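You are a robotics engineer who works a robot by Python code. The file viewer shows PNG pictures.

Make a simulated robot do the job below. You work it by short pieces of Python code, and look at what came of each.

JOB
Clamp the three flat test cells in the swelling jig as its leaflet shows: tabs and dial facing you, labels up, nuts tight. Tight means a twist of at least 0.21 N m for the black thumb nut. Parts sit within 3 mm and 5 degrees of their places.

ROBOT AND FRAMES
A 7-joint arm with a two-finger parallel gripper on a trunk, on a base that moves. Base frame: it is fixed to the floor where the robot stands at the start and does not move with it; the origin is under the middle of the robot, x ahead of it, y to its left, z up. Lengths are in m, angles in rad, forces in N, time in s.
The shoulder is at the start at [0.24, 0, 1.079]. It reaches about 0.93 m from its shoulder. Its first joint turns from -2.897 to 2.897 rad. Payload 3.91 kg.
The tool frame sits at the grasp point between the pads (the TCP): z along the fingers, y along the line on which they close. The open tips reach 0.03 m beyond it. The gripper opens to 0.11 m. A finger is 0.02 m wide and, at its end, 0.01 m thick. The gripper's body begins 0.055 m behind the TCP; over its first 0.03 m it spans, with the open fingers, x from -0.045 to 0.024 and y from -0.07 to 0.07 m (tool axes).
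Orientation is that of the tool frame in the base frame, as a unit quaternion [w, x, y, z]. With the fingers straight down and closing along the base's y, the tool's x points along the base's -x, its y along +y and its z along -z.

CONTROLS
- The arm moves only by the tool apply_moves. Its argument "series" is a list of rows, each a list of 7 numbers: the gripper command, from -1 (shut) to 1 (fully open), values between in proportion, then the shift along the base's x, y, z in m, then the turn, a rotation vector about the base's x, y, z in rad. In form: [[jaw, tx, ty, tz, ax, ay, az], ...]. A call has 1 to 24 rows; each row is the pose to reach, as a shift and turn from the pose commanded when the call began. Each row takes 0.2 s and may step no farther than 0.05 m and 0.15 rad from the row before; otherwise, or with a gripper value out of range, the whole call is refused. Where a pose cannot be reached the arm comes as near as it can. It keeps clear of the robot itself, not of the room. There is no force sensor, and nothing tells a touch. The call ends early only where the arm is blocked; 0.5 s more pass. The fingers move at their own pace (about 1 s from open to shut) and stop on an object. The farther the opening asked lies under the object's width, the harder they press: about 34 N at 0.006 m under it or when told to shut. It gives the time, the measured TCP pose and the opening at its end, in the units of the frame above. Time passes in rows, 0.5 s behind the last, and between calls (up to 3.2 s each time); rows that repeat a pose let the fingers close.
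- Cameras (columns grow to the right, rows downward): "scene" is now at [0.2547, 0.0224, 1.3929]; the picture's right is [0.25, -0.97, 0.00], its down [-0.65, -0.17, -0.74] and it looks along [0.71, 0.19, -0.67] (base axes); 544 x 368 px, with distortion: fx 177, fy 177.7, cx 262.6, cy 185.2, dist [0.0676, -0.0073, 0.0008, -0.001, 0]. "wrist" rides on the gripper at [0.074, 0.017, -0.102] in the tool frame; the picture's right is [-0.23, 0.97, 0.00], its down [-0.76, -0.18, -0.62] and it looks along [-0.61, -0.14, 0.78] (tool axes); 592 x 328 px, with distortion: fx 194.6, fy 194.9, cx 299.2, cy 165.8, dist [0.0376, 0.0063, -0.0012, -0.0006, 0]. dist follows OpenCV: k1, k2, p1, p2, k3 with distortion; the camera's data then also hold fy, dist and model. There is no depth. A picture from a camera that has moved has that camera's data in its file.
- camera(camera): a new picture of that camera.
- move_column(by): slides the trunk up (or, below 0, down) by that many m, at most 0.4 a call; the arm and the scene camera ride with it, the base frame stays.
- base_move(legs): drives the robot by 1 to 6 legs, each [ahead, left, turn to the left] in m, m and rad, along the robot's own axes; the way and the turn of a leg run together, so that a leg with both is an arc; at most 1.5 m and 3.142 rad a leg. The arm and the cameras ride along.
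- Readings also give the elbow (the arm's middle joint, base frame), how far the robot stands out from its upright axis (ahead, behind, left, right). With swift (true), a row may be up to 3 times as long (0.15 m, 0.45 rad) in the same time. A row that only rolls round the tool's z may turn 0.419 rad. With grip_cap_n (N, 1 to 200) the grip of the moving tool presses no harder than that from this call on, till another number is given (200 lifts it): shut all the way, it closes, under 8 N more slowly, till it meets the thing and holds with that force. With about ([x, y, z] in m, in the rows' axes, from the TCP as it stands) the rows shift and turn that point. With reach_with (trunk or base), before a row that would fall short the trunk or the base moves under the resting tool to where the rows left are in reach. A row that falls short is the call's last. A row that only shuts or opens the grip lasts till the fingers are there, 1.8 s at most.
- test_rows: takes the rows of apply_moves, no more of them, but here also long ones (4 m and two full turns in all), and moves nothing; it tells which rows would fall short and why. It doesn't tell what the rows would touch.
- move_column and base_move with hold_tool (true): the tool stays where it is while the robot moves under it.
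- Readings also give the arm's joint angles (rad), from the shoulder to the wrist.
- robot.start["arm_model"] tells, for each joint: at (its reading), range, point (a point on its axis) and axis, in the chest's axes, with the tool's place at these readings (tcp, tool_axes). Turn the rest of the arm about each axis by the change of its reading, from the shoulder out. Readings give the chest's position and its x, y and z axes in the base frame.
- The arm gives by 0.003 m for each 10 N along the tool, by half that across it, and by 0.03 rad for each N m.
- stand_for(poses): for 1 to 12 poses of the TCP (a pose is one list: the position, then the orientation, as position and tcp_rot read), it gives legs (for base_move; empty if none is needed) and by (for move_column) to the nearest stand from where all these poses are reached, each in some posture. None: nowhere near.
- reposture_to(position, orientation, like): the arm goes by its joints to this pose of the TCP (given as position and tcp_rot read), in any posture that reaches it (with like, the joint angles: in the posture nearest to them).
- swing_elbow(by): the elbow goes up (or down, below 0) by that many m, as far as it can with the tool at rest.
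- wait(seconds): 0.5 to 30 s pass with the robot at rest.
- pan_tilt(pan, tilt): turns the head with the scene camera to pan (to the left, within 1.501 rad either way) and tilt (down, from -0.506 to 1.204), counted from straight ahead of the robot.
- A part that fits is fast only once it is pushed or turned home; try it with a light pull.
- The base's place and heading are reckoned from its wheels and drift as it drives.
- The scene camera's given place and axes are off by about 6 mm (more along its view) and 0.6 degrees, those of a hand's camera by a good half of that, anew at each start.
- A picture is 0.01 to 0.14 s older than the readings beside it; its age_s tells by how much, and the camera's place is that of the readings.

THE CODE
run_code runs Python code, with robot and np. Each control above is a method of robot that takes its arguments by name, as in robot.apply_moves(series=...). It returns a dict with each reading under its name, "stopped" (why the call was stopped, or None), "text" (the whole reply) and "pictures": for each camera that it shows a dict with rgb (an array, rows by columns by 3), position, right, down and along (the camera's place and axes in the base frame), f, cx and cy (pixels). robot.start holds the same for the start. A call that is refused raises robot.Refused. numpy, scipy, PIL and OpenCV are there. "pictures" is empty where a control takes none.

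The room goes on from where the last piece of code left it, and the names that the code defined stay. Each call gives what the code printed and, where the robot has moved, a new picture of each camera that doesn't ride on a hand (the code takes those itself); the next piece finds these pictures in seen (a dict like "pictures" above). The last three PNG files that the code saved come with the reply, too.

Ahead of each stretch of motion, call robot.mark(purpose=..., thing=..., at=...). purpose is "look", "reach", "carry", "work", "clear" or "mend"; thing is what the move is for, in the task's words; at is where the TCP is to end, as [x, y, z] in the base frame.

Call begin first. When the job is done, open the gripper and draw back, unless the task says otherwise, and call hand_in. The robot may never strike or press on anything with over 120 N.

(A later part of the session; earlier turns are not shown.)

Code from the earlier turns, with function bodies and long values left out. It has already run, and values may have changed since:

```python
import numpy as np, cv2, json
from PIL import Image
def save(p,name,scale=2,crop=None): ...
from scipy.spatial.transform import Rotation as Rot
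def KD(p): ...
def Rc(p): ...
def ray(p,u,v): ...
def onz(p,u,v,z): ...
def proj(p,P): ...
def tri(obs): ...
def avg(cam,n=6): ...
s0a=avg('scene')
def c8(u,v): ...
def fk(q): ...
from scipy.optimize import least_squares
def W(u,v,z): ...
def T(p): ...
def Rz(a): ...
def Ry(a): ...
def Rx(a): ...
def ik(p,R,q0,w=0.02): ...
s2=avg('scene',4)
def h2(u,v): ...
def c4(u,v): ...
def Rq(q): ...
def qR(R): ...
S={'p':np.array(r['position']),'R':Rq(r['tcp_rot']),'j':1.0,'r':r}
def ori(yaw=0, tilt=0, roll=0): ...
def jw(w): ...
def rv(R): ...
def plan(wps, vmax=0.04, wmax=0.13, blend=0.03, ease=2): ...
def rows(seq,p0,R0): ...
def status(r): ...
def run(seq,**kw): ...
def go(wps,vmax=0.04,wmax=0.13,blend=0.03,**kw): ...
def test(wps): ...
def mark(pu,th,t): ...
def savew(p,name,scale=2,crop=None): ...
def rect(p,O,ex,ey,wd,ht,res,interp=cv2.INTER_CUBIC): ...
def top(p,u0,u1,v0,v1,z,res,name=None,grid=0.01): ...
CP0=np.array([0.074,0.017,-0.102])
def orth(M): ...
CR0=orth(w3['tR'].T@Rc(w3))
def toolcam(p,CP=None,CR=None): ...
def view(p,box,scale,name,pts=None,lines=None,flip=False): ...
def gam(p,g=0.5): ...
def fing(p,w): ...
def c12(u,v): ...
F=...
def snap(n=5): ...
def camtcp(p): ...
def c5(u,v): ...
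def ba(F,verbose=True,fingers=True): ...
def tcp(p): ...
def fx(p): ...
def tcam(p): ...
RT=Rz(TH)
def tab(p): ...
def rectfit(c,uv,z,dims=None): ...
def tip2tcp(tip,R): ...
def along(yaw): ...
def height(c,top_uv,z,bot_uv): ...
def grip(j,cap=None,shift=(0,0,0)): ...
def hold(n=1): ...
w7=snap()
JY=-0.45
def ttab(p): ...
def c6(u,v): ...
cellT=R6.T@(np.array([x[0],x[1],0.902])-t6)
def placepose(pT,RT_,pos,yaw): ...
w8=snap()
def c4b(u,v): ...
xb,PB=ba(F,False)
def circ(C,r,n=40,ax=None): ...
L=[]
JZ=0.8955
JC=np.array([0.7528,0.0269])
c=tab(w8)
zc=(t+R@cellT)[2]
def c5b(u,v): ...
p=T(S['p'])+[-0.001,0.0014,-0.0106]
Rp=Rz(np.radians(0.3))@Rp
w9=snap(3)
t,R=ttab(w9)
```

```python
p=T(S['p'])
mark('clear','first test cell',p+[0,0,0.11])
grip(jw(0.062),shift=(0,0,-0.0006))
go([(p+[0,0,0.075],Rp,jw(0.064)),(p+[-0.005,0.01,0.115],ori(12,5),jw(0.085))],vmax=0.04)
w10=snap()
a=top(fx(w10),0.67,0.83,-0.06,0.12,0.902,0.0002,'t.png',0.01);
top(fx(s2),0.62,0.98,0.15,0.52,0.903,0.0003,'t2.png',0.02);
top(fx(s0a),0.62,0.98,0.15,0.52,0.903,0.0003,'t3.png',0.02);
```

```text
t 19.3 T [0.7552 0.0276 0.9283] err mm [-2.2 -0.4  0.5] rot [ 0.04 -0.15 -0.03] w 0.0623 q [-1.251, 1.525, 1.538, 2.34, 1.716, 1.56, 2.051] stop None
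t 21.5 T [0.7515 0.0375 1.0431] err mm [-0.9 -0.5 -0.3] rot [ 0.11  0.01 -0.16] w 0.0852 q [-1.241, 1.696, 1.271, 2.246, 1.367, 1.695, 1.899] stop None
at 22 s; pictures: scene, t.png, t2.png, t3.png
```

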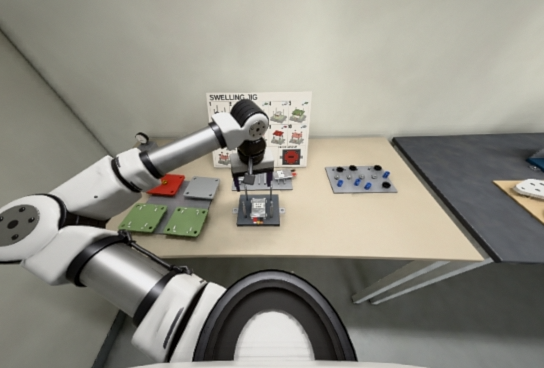

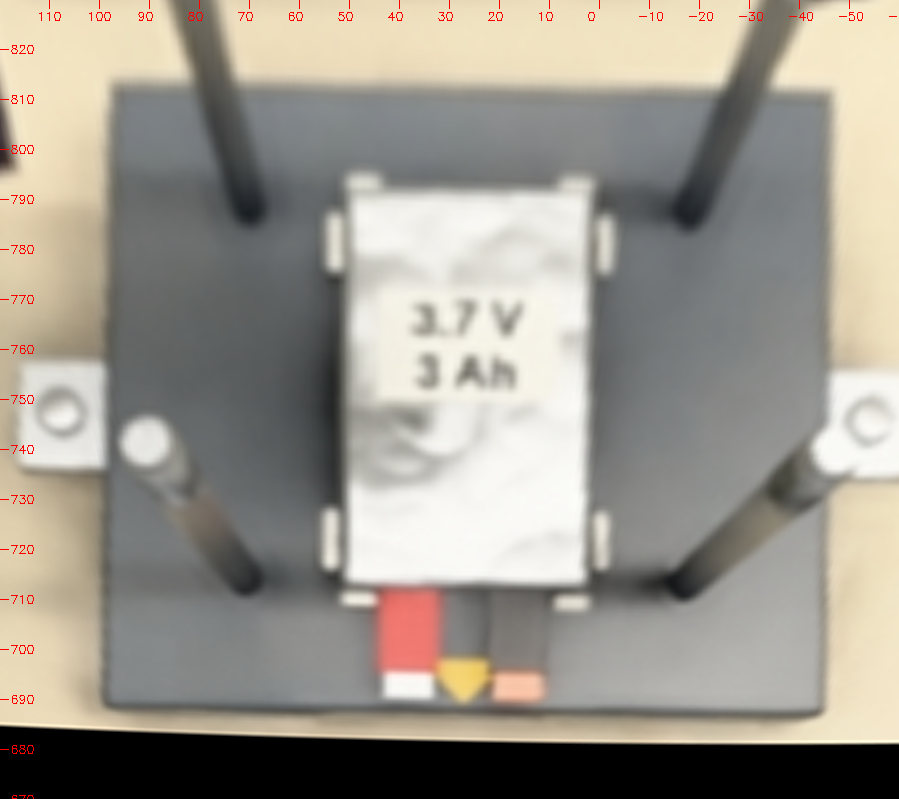

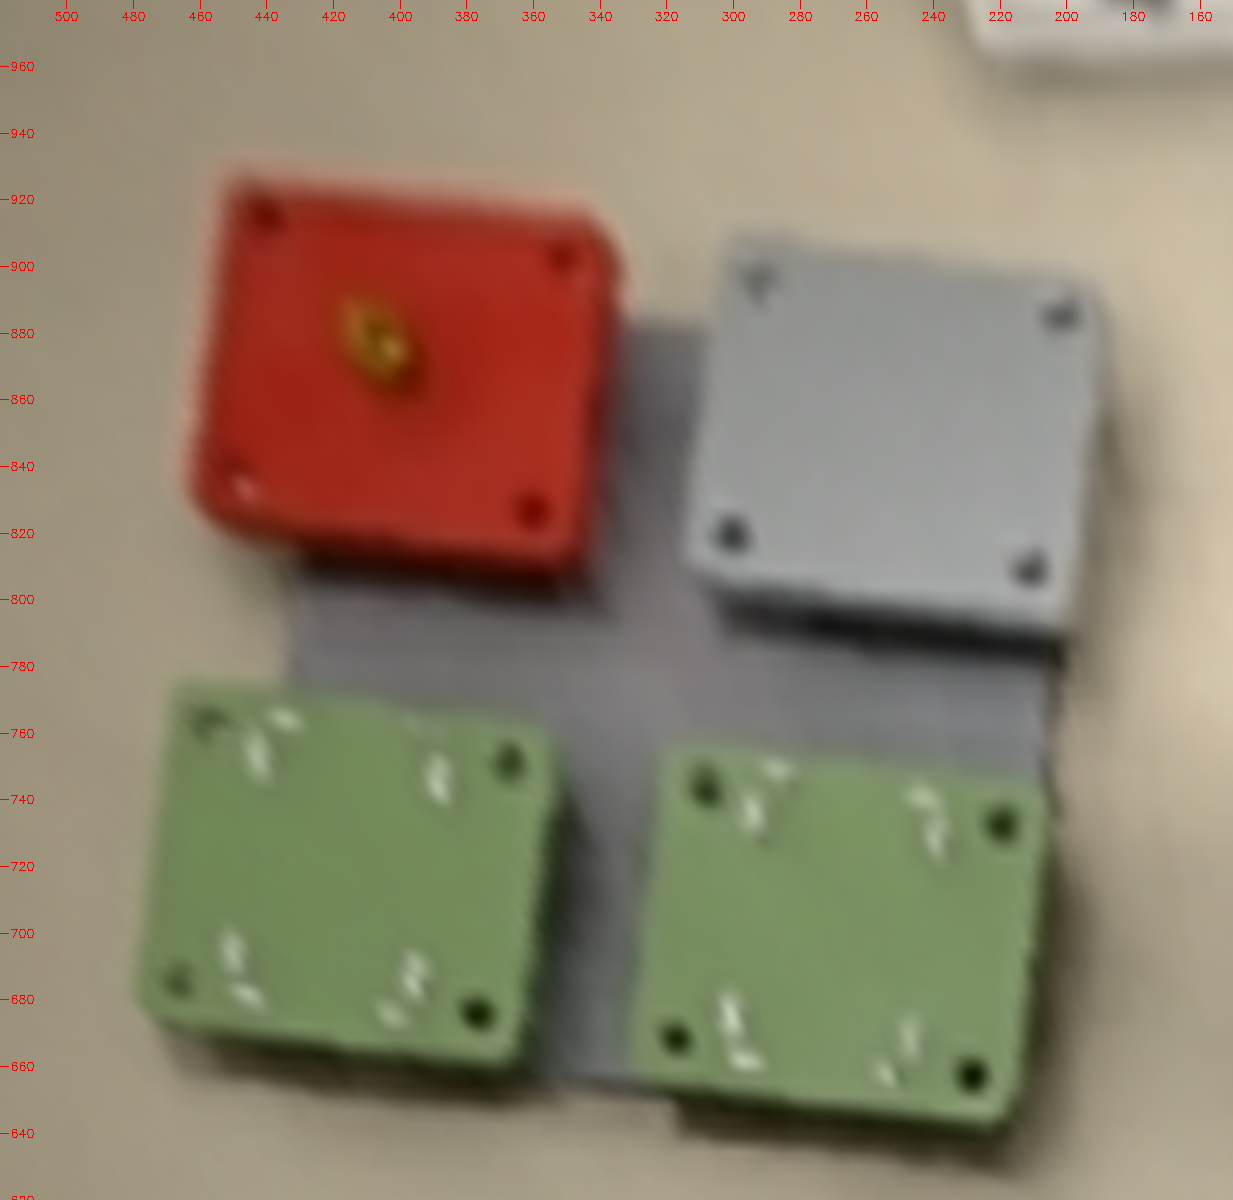

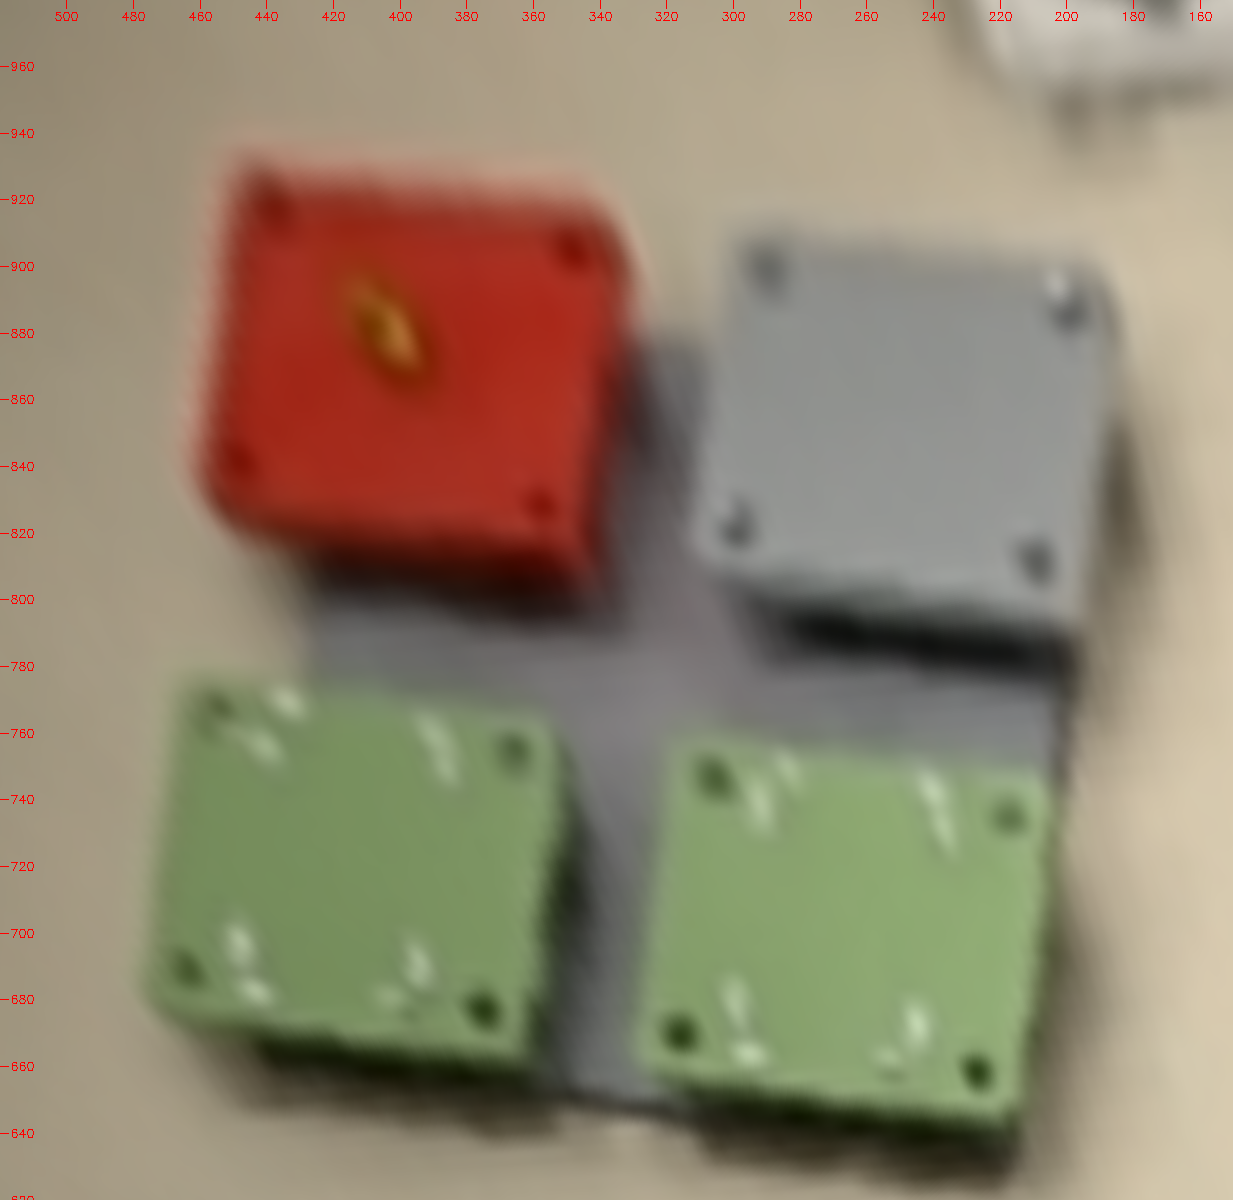

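```python
Rg=ori(83)
def xt(R): return (RT.T@R)[:,0]
g=np.array([0.700,0.268,0.975])+0.008*xt(Rg)
test([(g+[0,0,0.05],Rg,1),(g,Rg,1)])
mark('reach','first green plate',g-[0,0,0.045])
go([((0.715,0.19,1.04),ori(60),1),(g,Rg,1)],blend=0.06)
w11=snap();savew(w11,'w.png',2)
top(fx(w11),0.62,0.78,0.18,0.36,0.90,0.00015,'t.png',0.01);
```

```text
every row is in reach
t 24.2 T [0.6978 0.2604 0.9746] err mm [-1.2  0.3 -0.4] rot [0.24 0.09 0.25] w 0.1092 q [-1.756, 1.679, 1.489, 2.117, 1.438, 1.588, 1.323] stop None
at 24 s; pictures: scene, w.png, t.png
```

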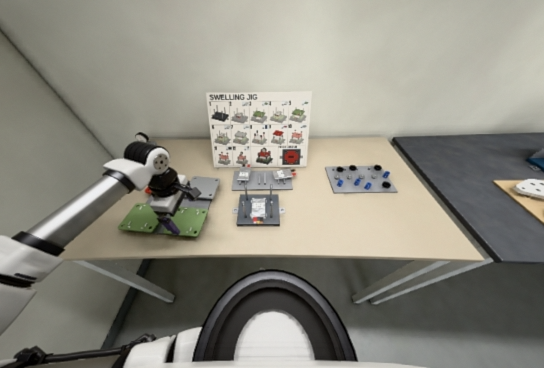

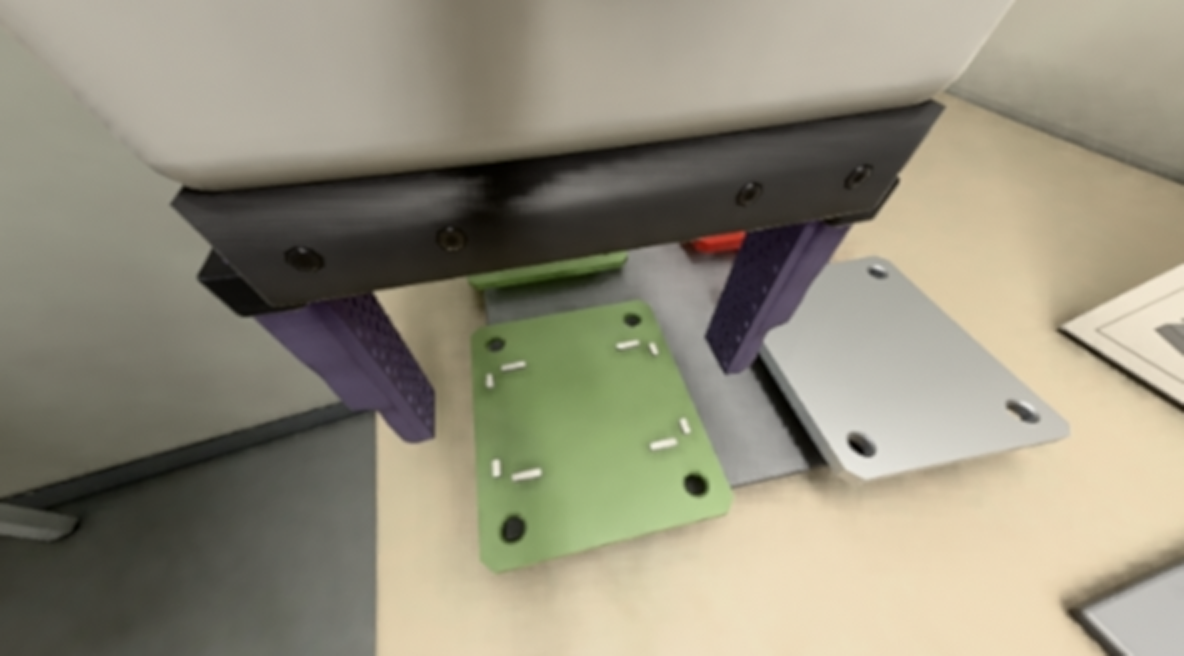

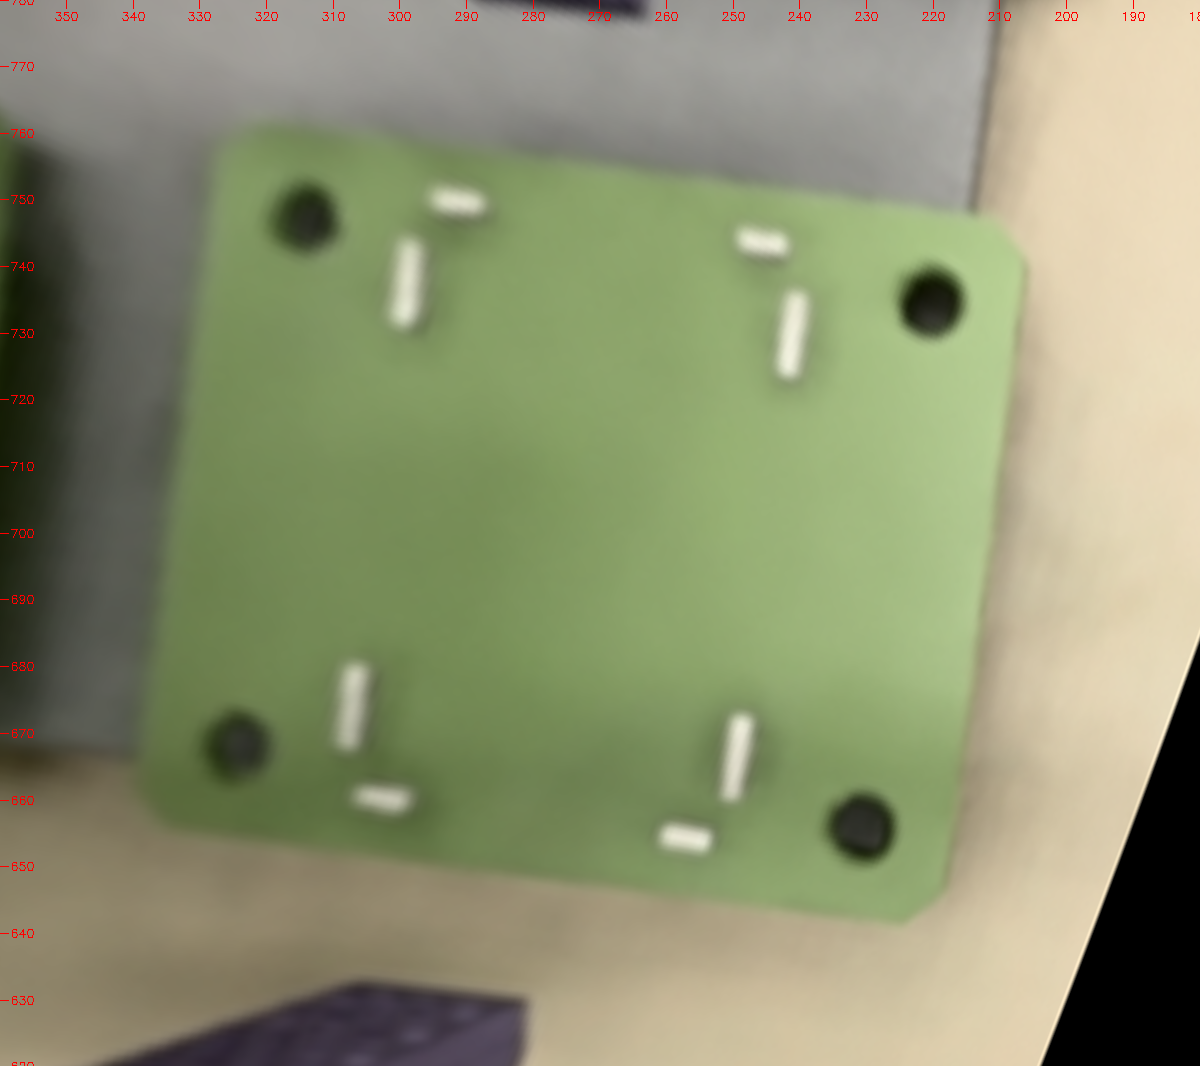

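```python
from scipy.ndimage import map_coordinates,gaussian_filter
def pjf(c,P):
    P=np.atleast_2d(P);q=(P-np.array(c['position']))@Rc(c);K,D=KD(c)
    x=q[:,0]/q[:,2];y=q[:,1]/q[:,2];r2=x*x+y*y;k=1+D[0]*r2+D[1]*r2*r2
    return np.stack([K[0,0]*(x*k+2*D[2]*x*y+D[3]*(r2+2*x*x))+K[0,2],K[1,1]*(y*k+D[2]*(r2+2*y*y)+2*D[3]*x*y)+K[1,2]],-1)
def seg(a,b,n=12,t0=0.0,t1=1.0): a=np.array(a,float);b=np.array(b,float);return a+np.linspace(t0,t1,n)[:,None]*(b-a)
def arc(C,r,a0=0,a1=360,n=24): a=np.radians(np.linspace(a0,a1,n));return np.array(C)+r*np.stack([np.cos(a),np.sin(a),0*a],1)
def efit(cams,model,x0,sig,search=(3,2,1.5),minG=4,show=None,scale=6,box=None):
    # model(x,i)-> list of 3D polylines for camera i; sig: prior sd of each parameter
    x0=np.array(x0,float);x=x0.copy();sig=np.array(sig,float)
    ims=[np.stack([gaussian_filter(c['rgb'][...,k].astype(float),0.5) for k in range(3)],0) for c in cams]
    for sr in search:
        dat=[]
        for i,c in enumerate(cams):
            cv=[pjf(c,L) for L in model(x,i)];P=np.concatenate(cv);Tn=np.concatenate([np.gradient(q,axis=0) for q in cv])
            N=np.stack([-Tn[:,1],Tn[:,0]],1);N/=np.linalg.norm(N,axis=1)[:,None]+1e-12
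            s=np.arange(-sr-0.5,sr+0.51,0.1);Q=P[:,None]+s[None,:,None]*N[:,None]
            V=np.stack([map_coordinates(ims[i][k],[Q[...,1],Q[...,0]],order=3,mode='nearest') for k in range(3)],0)
            G=np.sqrt(((V[...,10:]-V[...,:-10])**2).mean(0));ss=s[5:-5];k=G.argmax(1);g=G.max(1)
            ok=(g>minG)&(k>0)&(k<len(ss)-1)&(P[:,0]>2)&(P[:,1]>2)&(P[:,0]<c['rgb'].shape[1]-3)&(P[:,1]<c['rgb'].shape[0]-3)
            dat.append((P+ss[k][:,None]*N,N,ok))
        def f(y):
            r=[(((pjf(c,np.concatenate(model(y,i)))-E)*N).sum(1))[ok]/0.3 for i,(c,(E,N,ok)) in enumerate(zip(cams,dat))]
            return np.concatenate(r+[(y-x0)/sig])
        sol=least_squares(f,x,loss='cauchy',x_scale=np.minimum(sig,1));x=sol.x
    rr=sol.fun[:-len(x)]*0.3
    if show:
        outs=[]
        for i,c in enumerate(cams):
            cv=[pjf(c,L) for L in model(x,i)];P=np.concatenate(cv)
            b=box or (max(P[:,0].min()-12,0),max(P[:,1].min()-12,0),min(P[:,0].max()+12,592),min(P[:,1].max()+12,328))
            outs.append(view(c,b,scale,None,lines=cv))
        H=max(o.shape[0] for o in outs);Image.fromarray(np.concatenate([np.pad(o,((0,H-o.shape[0]),(0,4),(0,0))) for o in outs],1)).save(show)
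    return x,(len(rr),round(float(np.median(np.abs(rr))),2))
HU,HV=0.038,0.045
def platem(x,holes=(0,1,2,3),edges=(0,1,2,3),M=None):
    u,v,z,yaw,rh,a,b=x[:7];R=Rz(np.radians(yaw));C=np.array([u,v,z]);L=[]
    sg=[(-1,-1),(-1,1),(1,1),(1,-1)]
    for k in holes: L.append(arc((sg[k][0]*HU,sg[k][1]*HV,0),rh))
    for k in edges: p,q=sg[k],sg[(k+1)%4];L.append(seg((p[0]*a,p[1]*b,0),(q[0]*a,q[1]*b,0),20,0.1,0.9))
    return [l@R.T+C for l in L]
x,e=efit([tab(w11)],lambda x,i:platem(x),[0.7012,0.2678,0.908,-7.5,0.0048,0.051,0.058],[.01,.01,.01,5,.001,.003,.003],show='a.png');print(x,e)
xg2=x
c=tab(w11);
for nm,qs in dict(grey=[(861,443),(1022,411),(877,270)]).items():
    for z in (0.908,0.912,0.916):
        P=np.array([onz(c,591-(q[0]/2-0.25),327-(q[1]/2-0.25),z) for q in qs]);print(z,P,np.linalg.norm(P[0]-P[1]),np.linalg.norm(P[2]-P[1]))
view(w11,(50,80,380,220),4,'b.png');
```

```text
[ 0.7     0.2685  0.9085 -7.4057  0.0047  0.051   0.0579] (174, 0.2)
0.908 [[0.8083 0.2103 0.908 ]
 [0.885  0.1999 0.908 ]
 [0.8989 0.2926 0.908 ]] 0.07737356302749289 0.09378559275131265
0.912 [[0.8051 0.2097 0.912 ]
 [0.88   0.1996 0.912 ]
 [0.8936 0.2901 0.912 ]] 0.07554729016279155 0.09157194151903338
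0.916 [[0.8019 0.2092 0.916 ]
 [0.8749 0.1993 0.916 ]
 [0.8882 0.2876 0.916 ]] 0.0737210172980902 0.08935829028675409
at 24 s; pictures: a.png, b.png
```

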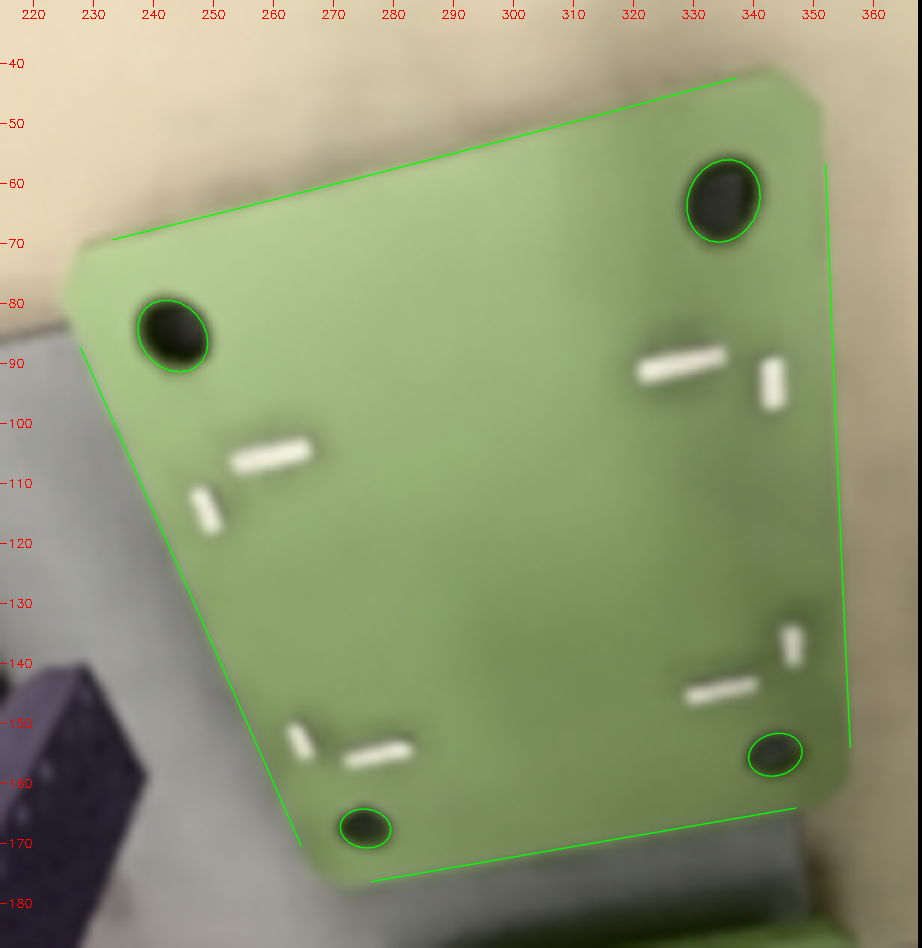

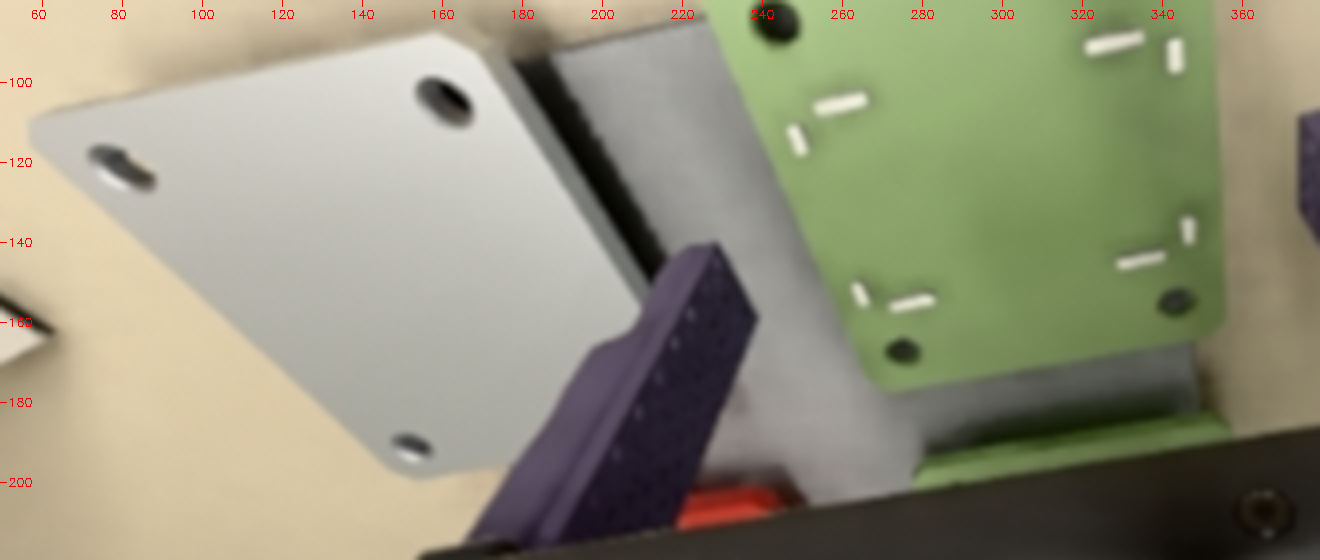

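```python
def c4c(u,v): return (50+u/4-0.5,80+v/4-0.5)
print(height(c,c4c(1100,447),0.9085,c4c(1100,428)),height(c,c4c(560,180),0.914,c4c(577,168)))
Rg=ori(90+xg2[3]);g=np.array([xg2[0],xg2[1],0.9328])+0.008*xt(Rg)
off=T(S['p'])-ttab(w11)[0];print(off)
go([(g+off+[0,0,0.015],Rg,1),(g+off,Rg,1)],vmax=[0.02,0.01])
w12=snap();print(ttab(w12)[0]-g)
x,e=efit([tab(w12)],lambda x,i:platem(x,edges=(3,)),xg2,[.01,.01,.01,5,.001,.0003,.0003],show='a.png',scale=5,box=(170,0,430,215));print(x,e)
```

```text
(array([0.7019, 0.364 , 0.9085]), array([0.7011, 0.3642, 0.9003])) (array([0.793 , 0.2314, 0.914 ]), array([0.7927, 0.2322, 0.9066]))
[0.0022 0.0001 0.0004]
t 25.4 T [0.6997 0.2609 0.9331] err mm [-1.5  0.3 -0.1] rot [0.24 0.09 0.01] w 0.1092 q [-1.747, 1.634, 1.576, 2.121, 1.524, 1.536, 1.326] stop None
[-0.      0.0003  0.0003]
[ 0.6997  0.2685  0.9074 -7.3967  0.0048  0.051   0.0574] (111, 0.19)
at 25 s; pictures: scene, a.png
```

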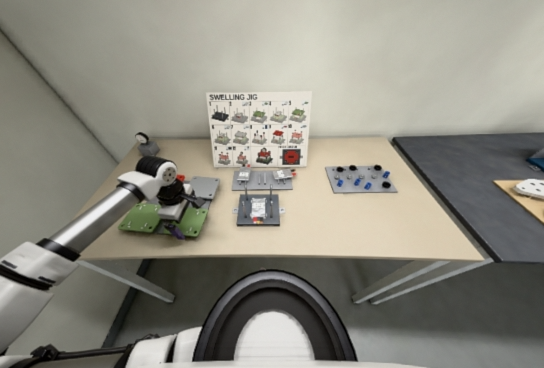

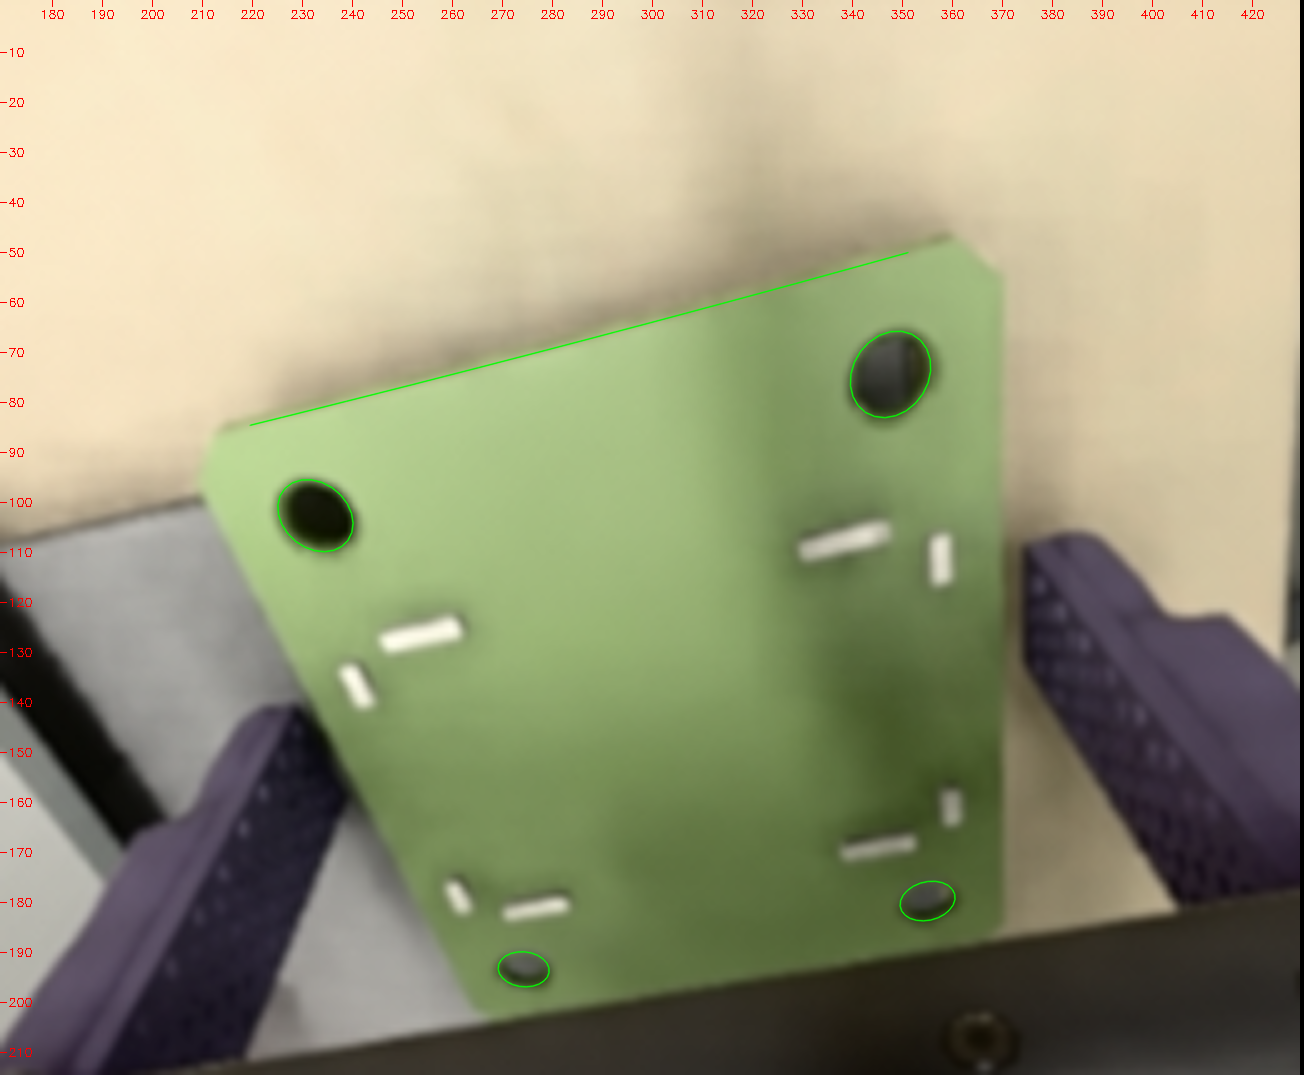

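```python
grip(-1,34,(0,0,-0.0018))
w13=snap(3)
x13,e=efit([tab(w13)],lambda x,i:platem(x,edges=(3,)),x,[.01,.01,.01,5,.001,.0003,.0003]);print(x13,e)
def inhand(p,x):
    t,R=ttab(p);return R.T@(np.array(x[:3])-t),R.T@Rz(np.radians(x[3]))
plT,plR=inhand(w13,x13);print(plT,np.degrees(rv(plR@(RT.T@ori(90)))))
PZ=0.984
pp,Rp=placepose(plT,plR,[JC[0],JC[1],PZ+0.007+0.008],JY);print(pp)
g=T(S['p'])
mark('carry','first green plate',pp-[0,0,0.09])
go([(g+[0,0,0.05],Rg,-1),((0.715,0.19,1.04),Rp,-1),(pp+[0.0015,0.015,0.008],Rp,-1),(pp+[0.0015,0,0],Rp,-1)],vmax=[0.03,0.04,0.04,0.015])
w14=snap();print(ttab(w14)[0]-pp)
view(w14,(170,0,430,215),5,'a.png');
```

```text
t 26.5 T [0.7004 0.2601 0.9313] err mm [-0.7 -0.5 -0.1] rot [0.24 0.09 0.01] w 0.1019 q [-1.745, 1.632, 1.58, 2.121, 1.525, 1.536, 1.326] stop None
[ 0.7005  0.268   0.9073 -7.2816  0.0048  0.051   0.0574] (111, 0.2)
[-0.0075  0.0002  0.0243] [ 0.2241  0.2161 -0.1022]
[0.753  0.0193 1.0232]
t 29.2 T [0.7534 0.0194 1.0237] err mm [-1.1  0.1  0.5] rot [ 0.12  0.09 -0.03] w 0.1019 q [-1.206, 1.873, 1.421, 2.208, 1.241, 1.517, 0.567] stop None
[-0.0004 -0.0002  0.0005]
at 29 s; pictures: scene, a.png
```

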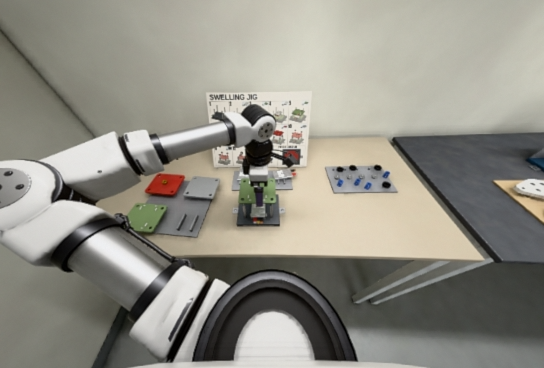

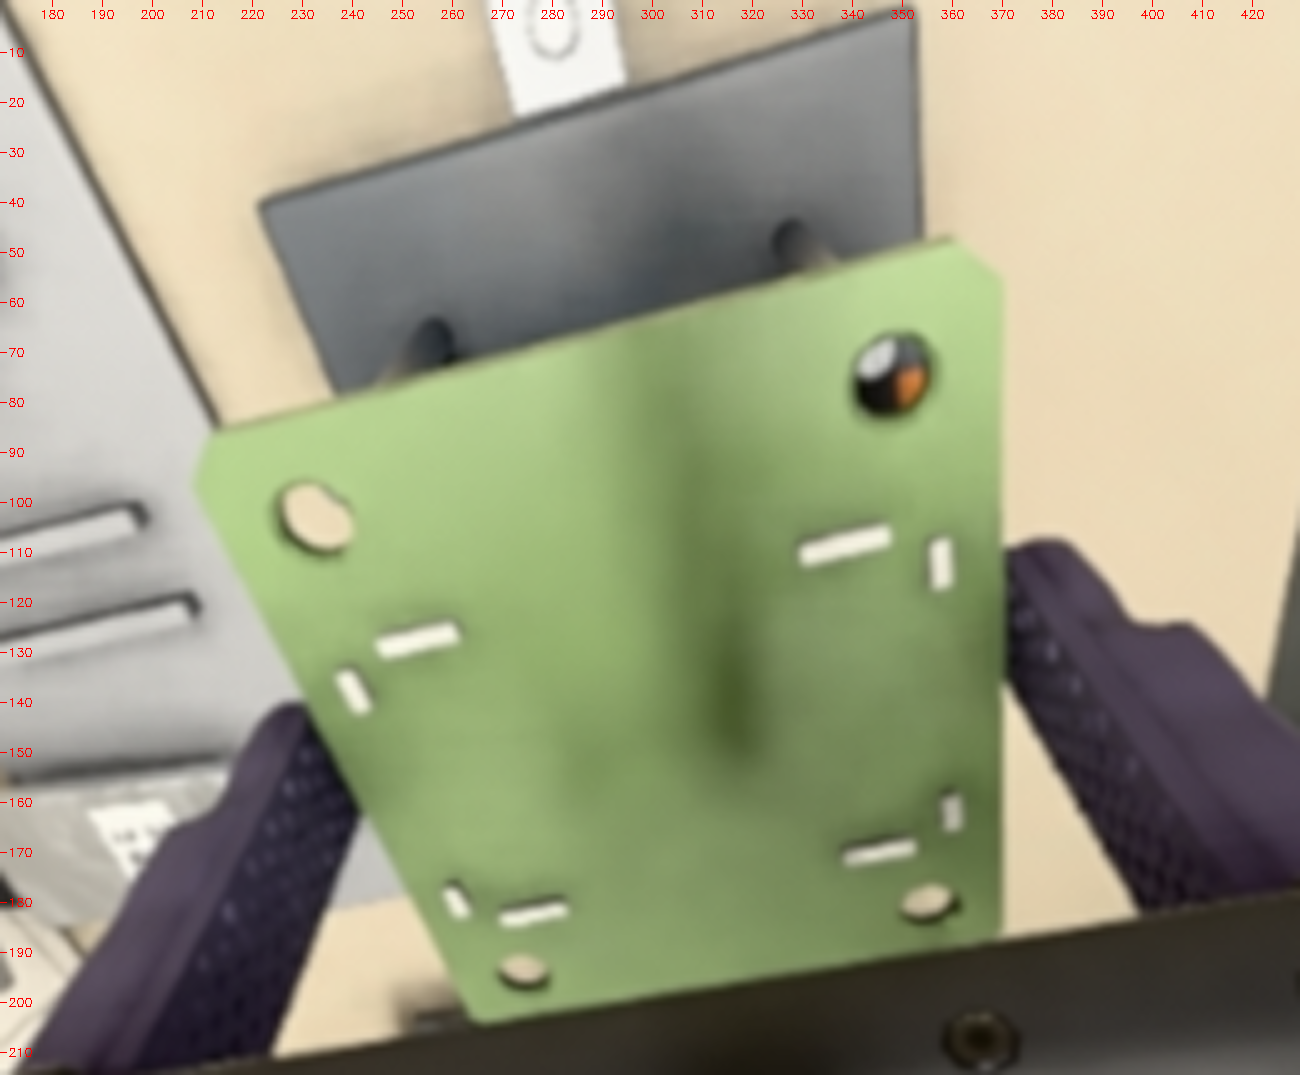

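```python
SG=[(-1,-1),(-1,1),(1,1),(1,-1)]   # FR, FL, BL, BR
def sil(c,base,r,z0,z1,n=8):
    # the two silhouette lines of an upright cylinder
    d=np.array(c['position'])[:2]-base[:2];D=np.linalg.norm(d);a=np.arctan2(d[1],d[0]);h=np.arccos(min(r/D,1))
    return [seg((*(base[:2]+r*np.array([np.cos(a+s*h),np.sin(a+s*h)])),z0),(*(base[:2]+r*np.array([np.cos(a+s*h),np.sin(a+s*h)])),z1),n) for s in(1,-1)]
def postxy(k,x=None):
    x=[JC[0],JC[1],JZ,JY] if x is None else x
    return np.array([x[0],x[1],0])+Rz(np.radians(x[3]))@np.array([SG[k][0]*HU,SG[k][1]*HV,0])
def jedge(x,k,t0,t1,a=0.064,b=0.074):
    p,q=SG[k],SG[(k+1)%4];return seg((p[0]*a,p[1]*b,0),(q[0]*a,q[1]*b,0),14,t0,t1)@Rz(np.radians(x[3])).T+x[:3]
c10=tab(w10)
def m10(x,i):
    L=[jedge(x,k,0.05,0.95,x[4],x[5]) for k in range(4)]
    for k in range(4): L+=sil(c10,postxy(k,x),x[6],0.905,0.975,12)
    L+=[arc(postxy(k,x)+[0,0,x[7]],x[8]) for k in (1,2,3)]
    return L
x,e=efit([c10],m10,[JC[0],JC[1],JZ,JY,0.064,0.074,0.004,0.984,0.003],[.003,.003,.003,2,.002,.002,.001,.003,.001],show='b.png',scale=5);print(x,e)
c14=tab(w14);JA,JB=x[4:6]
def m14(x,i):
    L=[jedge(x,3,0.03,0.97,JA,JB),jedge(x,0,0.03,0.25,JA,JB),jedge(x,2,0.75,0.97,JA,JB)]
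    return L
xj,e=efit([c14],m14,[JC[0],JC[1],JZ,JY],[.003,.003,.003,2]);print(xj,e)
t,R=ttab(w14);x0=np.r_[t+R@plT,JY,x13[4:]]
xp,e=efit([c14],lambda x,i:platem(x,holes=(),edges=(0,2,3)),x0,[.003,.003,.003,2,.0001,.0001,.0001]);print(x0,xp,e)
L=[pjf(c14,l) for l in m14(xj,0)+platem(x0)+[arc(postxy(k)+[0,0,z],r_) for k in range(4) for z,r_ in((0.984,0.003),(JZ,0.004))]]
view(w14,(205,0,385,210),6,'a.png',lines=L);
```

```text
[ 0.7527  0.0264  0.8966 -0.6558  0.0635  0.0743  0.0035  0.9855  0.0031] (188, 0.11)
[ 0.7524  0.0263  0.8995 -0.5952] (41, 0.09)
[ 0.7524  0.0268  0.9995 -0.45    0.0048  0.051   0.0574] [ 0.7525  0.0258  0.9996 -0.604   0.0048  0.051   0.0574] (58, 0.15)
at 29 s; pictures: b.png, a.png
```

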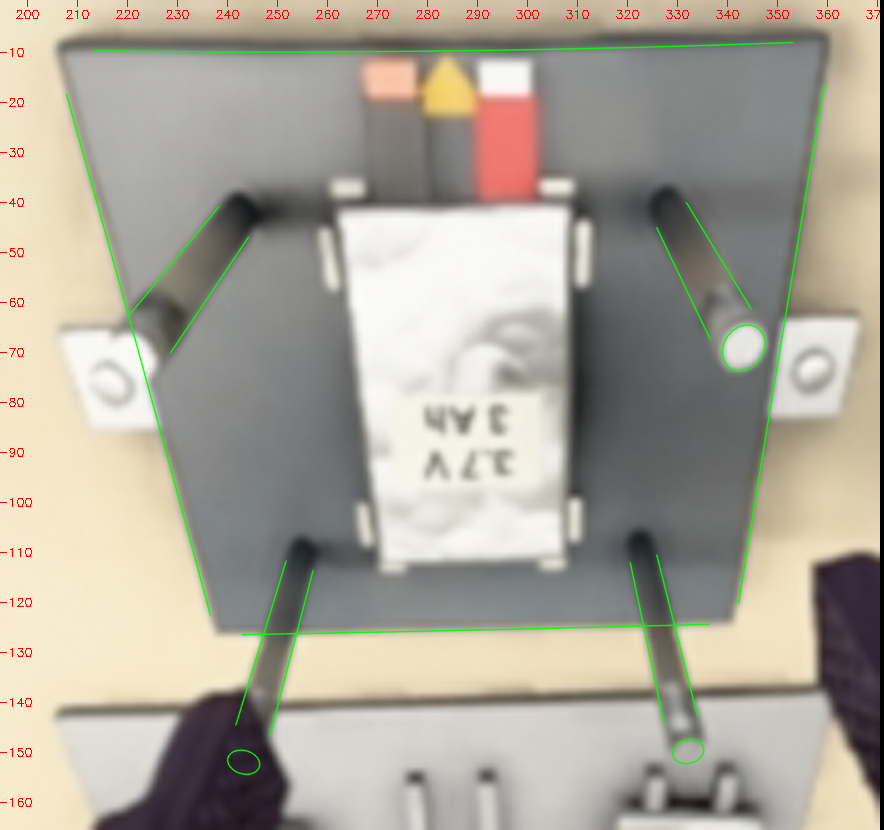

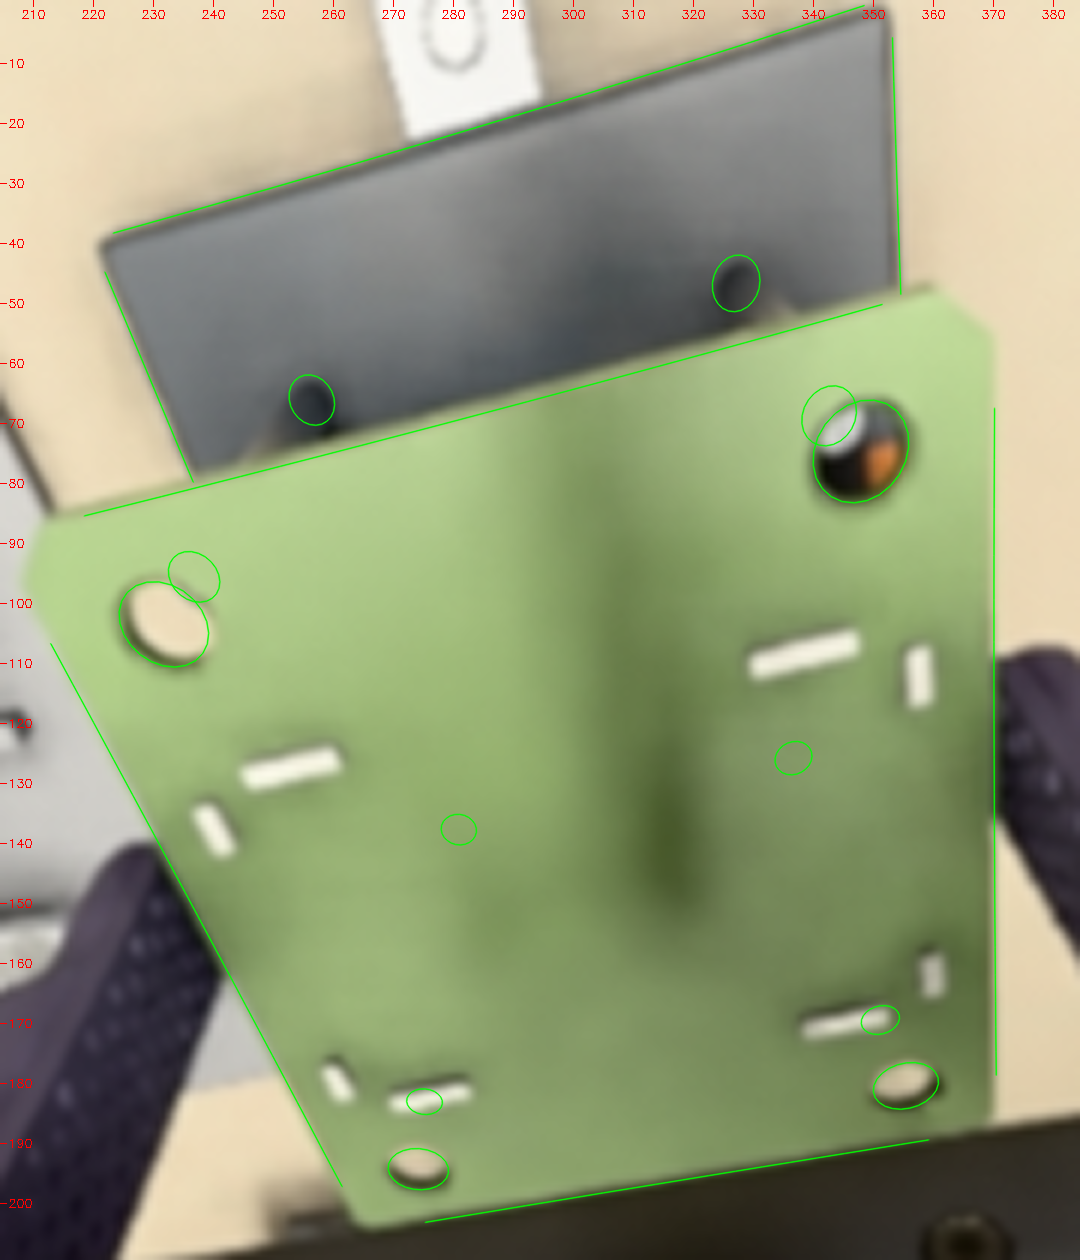

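```python
JY=-0.55;JC=np.array([0.7527,0.0266]);JZ=0.896;PZ=0.985
p=T(S['p'])+[0,-0.0003,-0.019]
go([(p,Rp,-1)],vmax=0.006)
w15=snap();t,R=ttab(w15);x0=np.r_[t+R@plT,JY,x13[4:]];print(x0)
L=[pjf(tab(w15),l) for l in platem(x0)]
view(w15,(205,0,385,210),5,'a.png',lines=L);
```

```text
t 30.6 T [0.753  0.0187 1.0056] err mm [-1.5 -0.3  1.4] rot [ 0.12  0.09 -0.03] w 0.1019 q [-1.201, 1.854, 1.464, 2.222, 1.281, 1.492, 0.559] stop None
[ 0.7517  0.0269  0.981  -0.55    0.0048  0.051   0.0574]
at 31 s; pictures: scene, a.png
```

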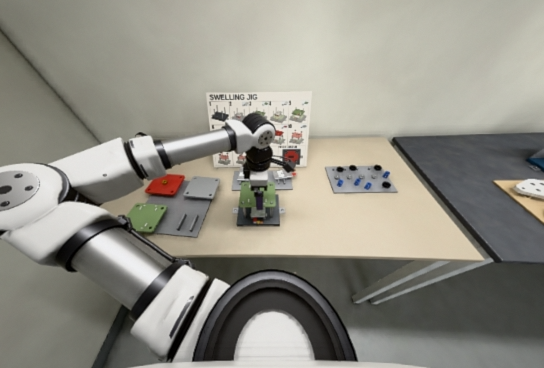

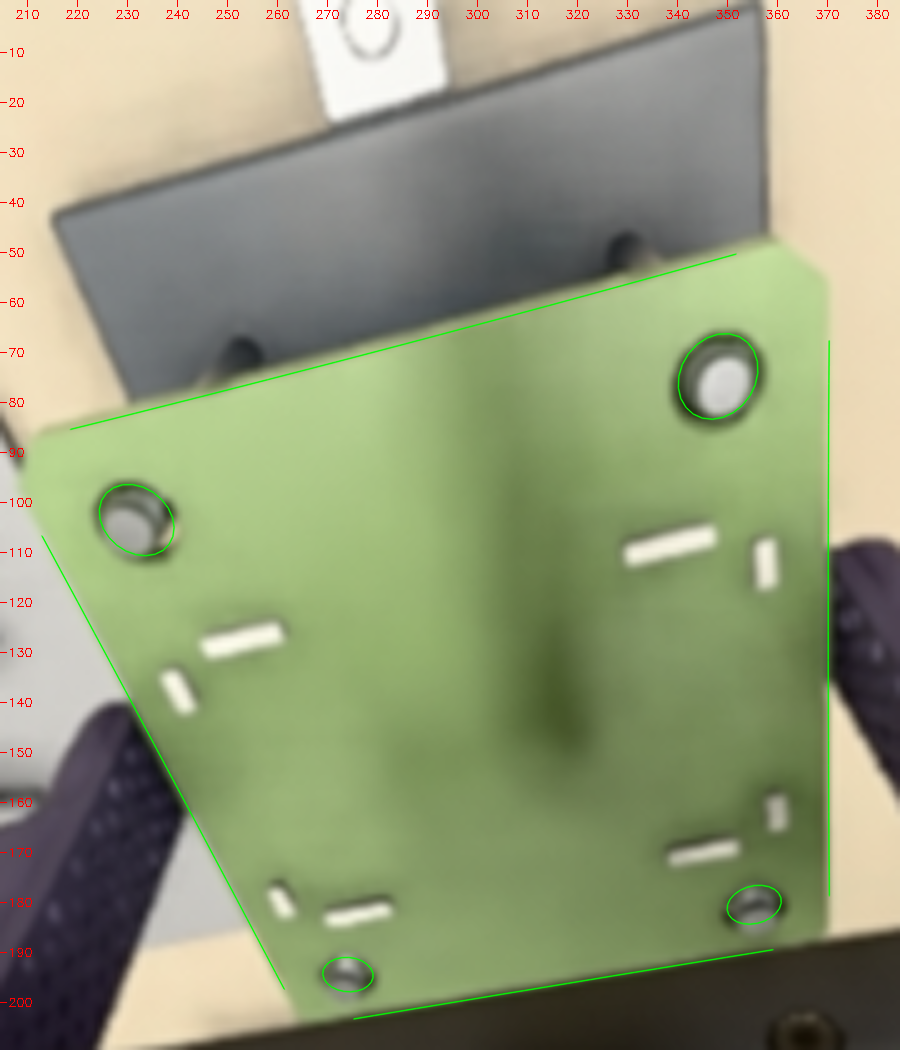

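```python
c=tab(w11)
xg1=[0.719,0.417,0.908,-7.4,0.0048,0.051,0.0578]
a=view(w11,(270,170,370,210),12,None)
b=view(w12,(100,100,220,200),10,None)
Image.fromarray(np.concatenate([a,b],0)).save('a.png')
savew(w10,'w.png',2);savew(w14,'w2.png',2)
```

```text
at 31 s; pictures: a.png, w.png, w2.png
```

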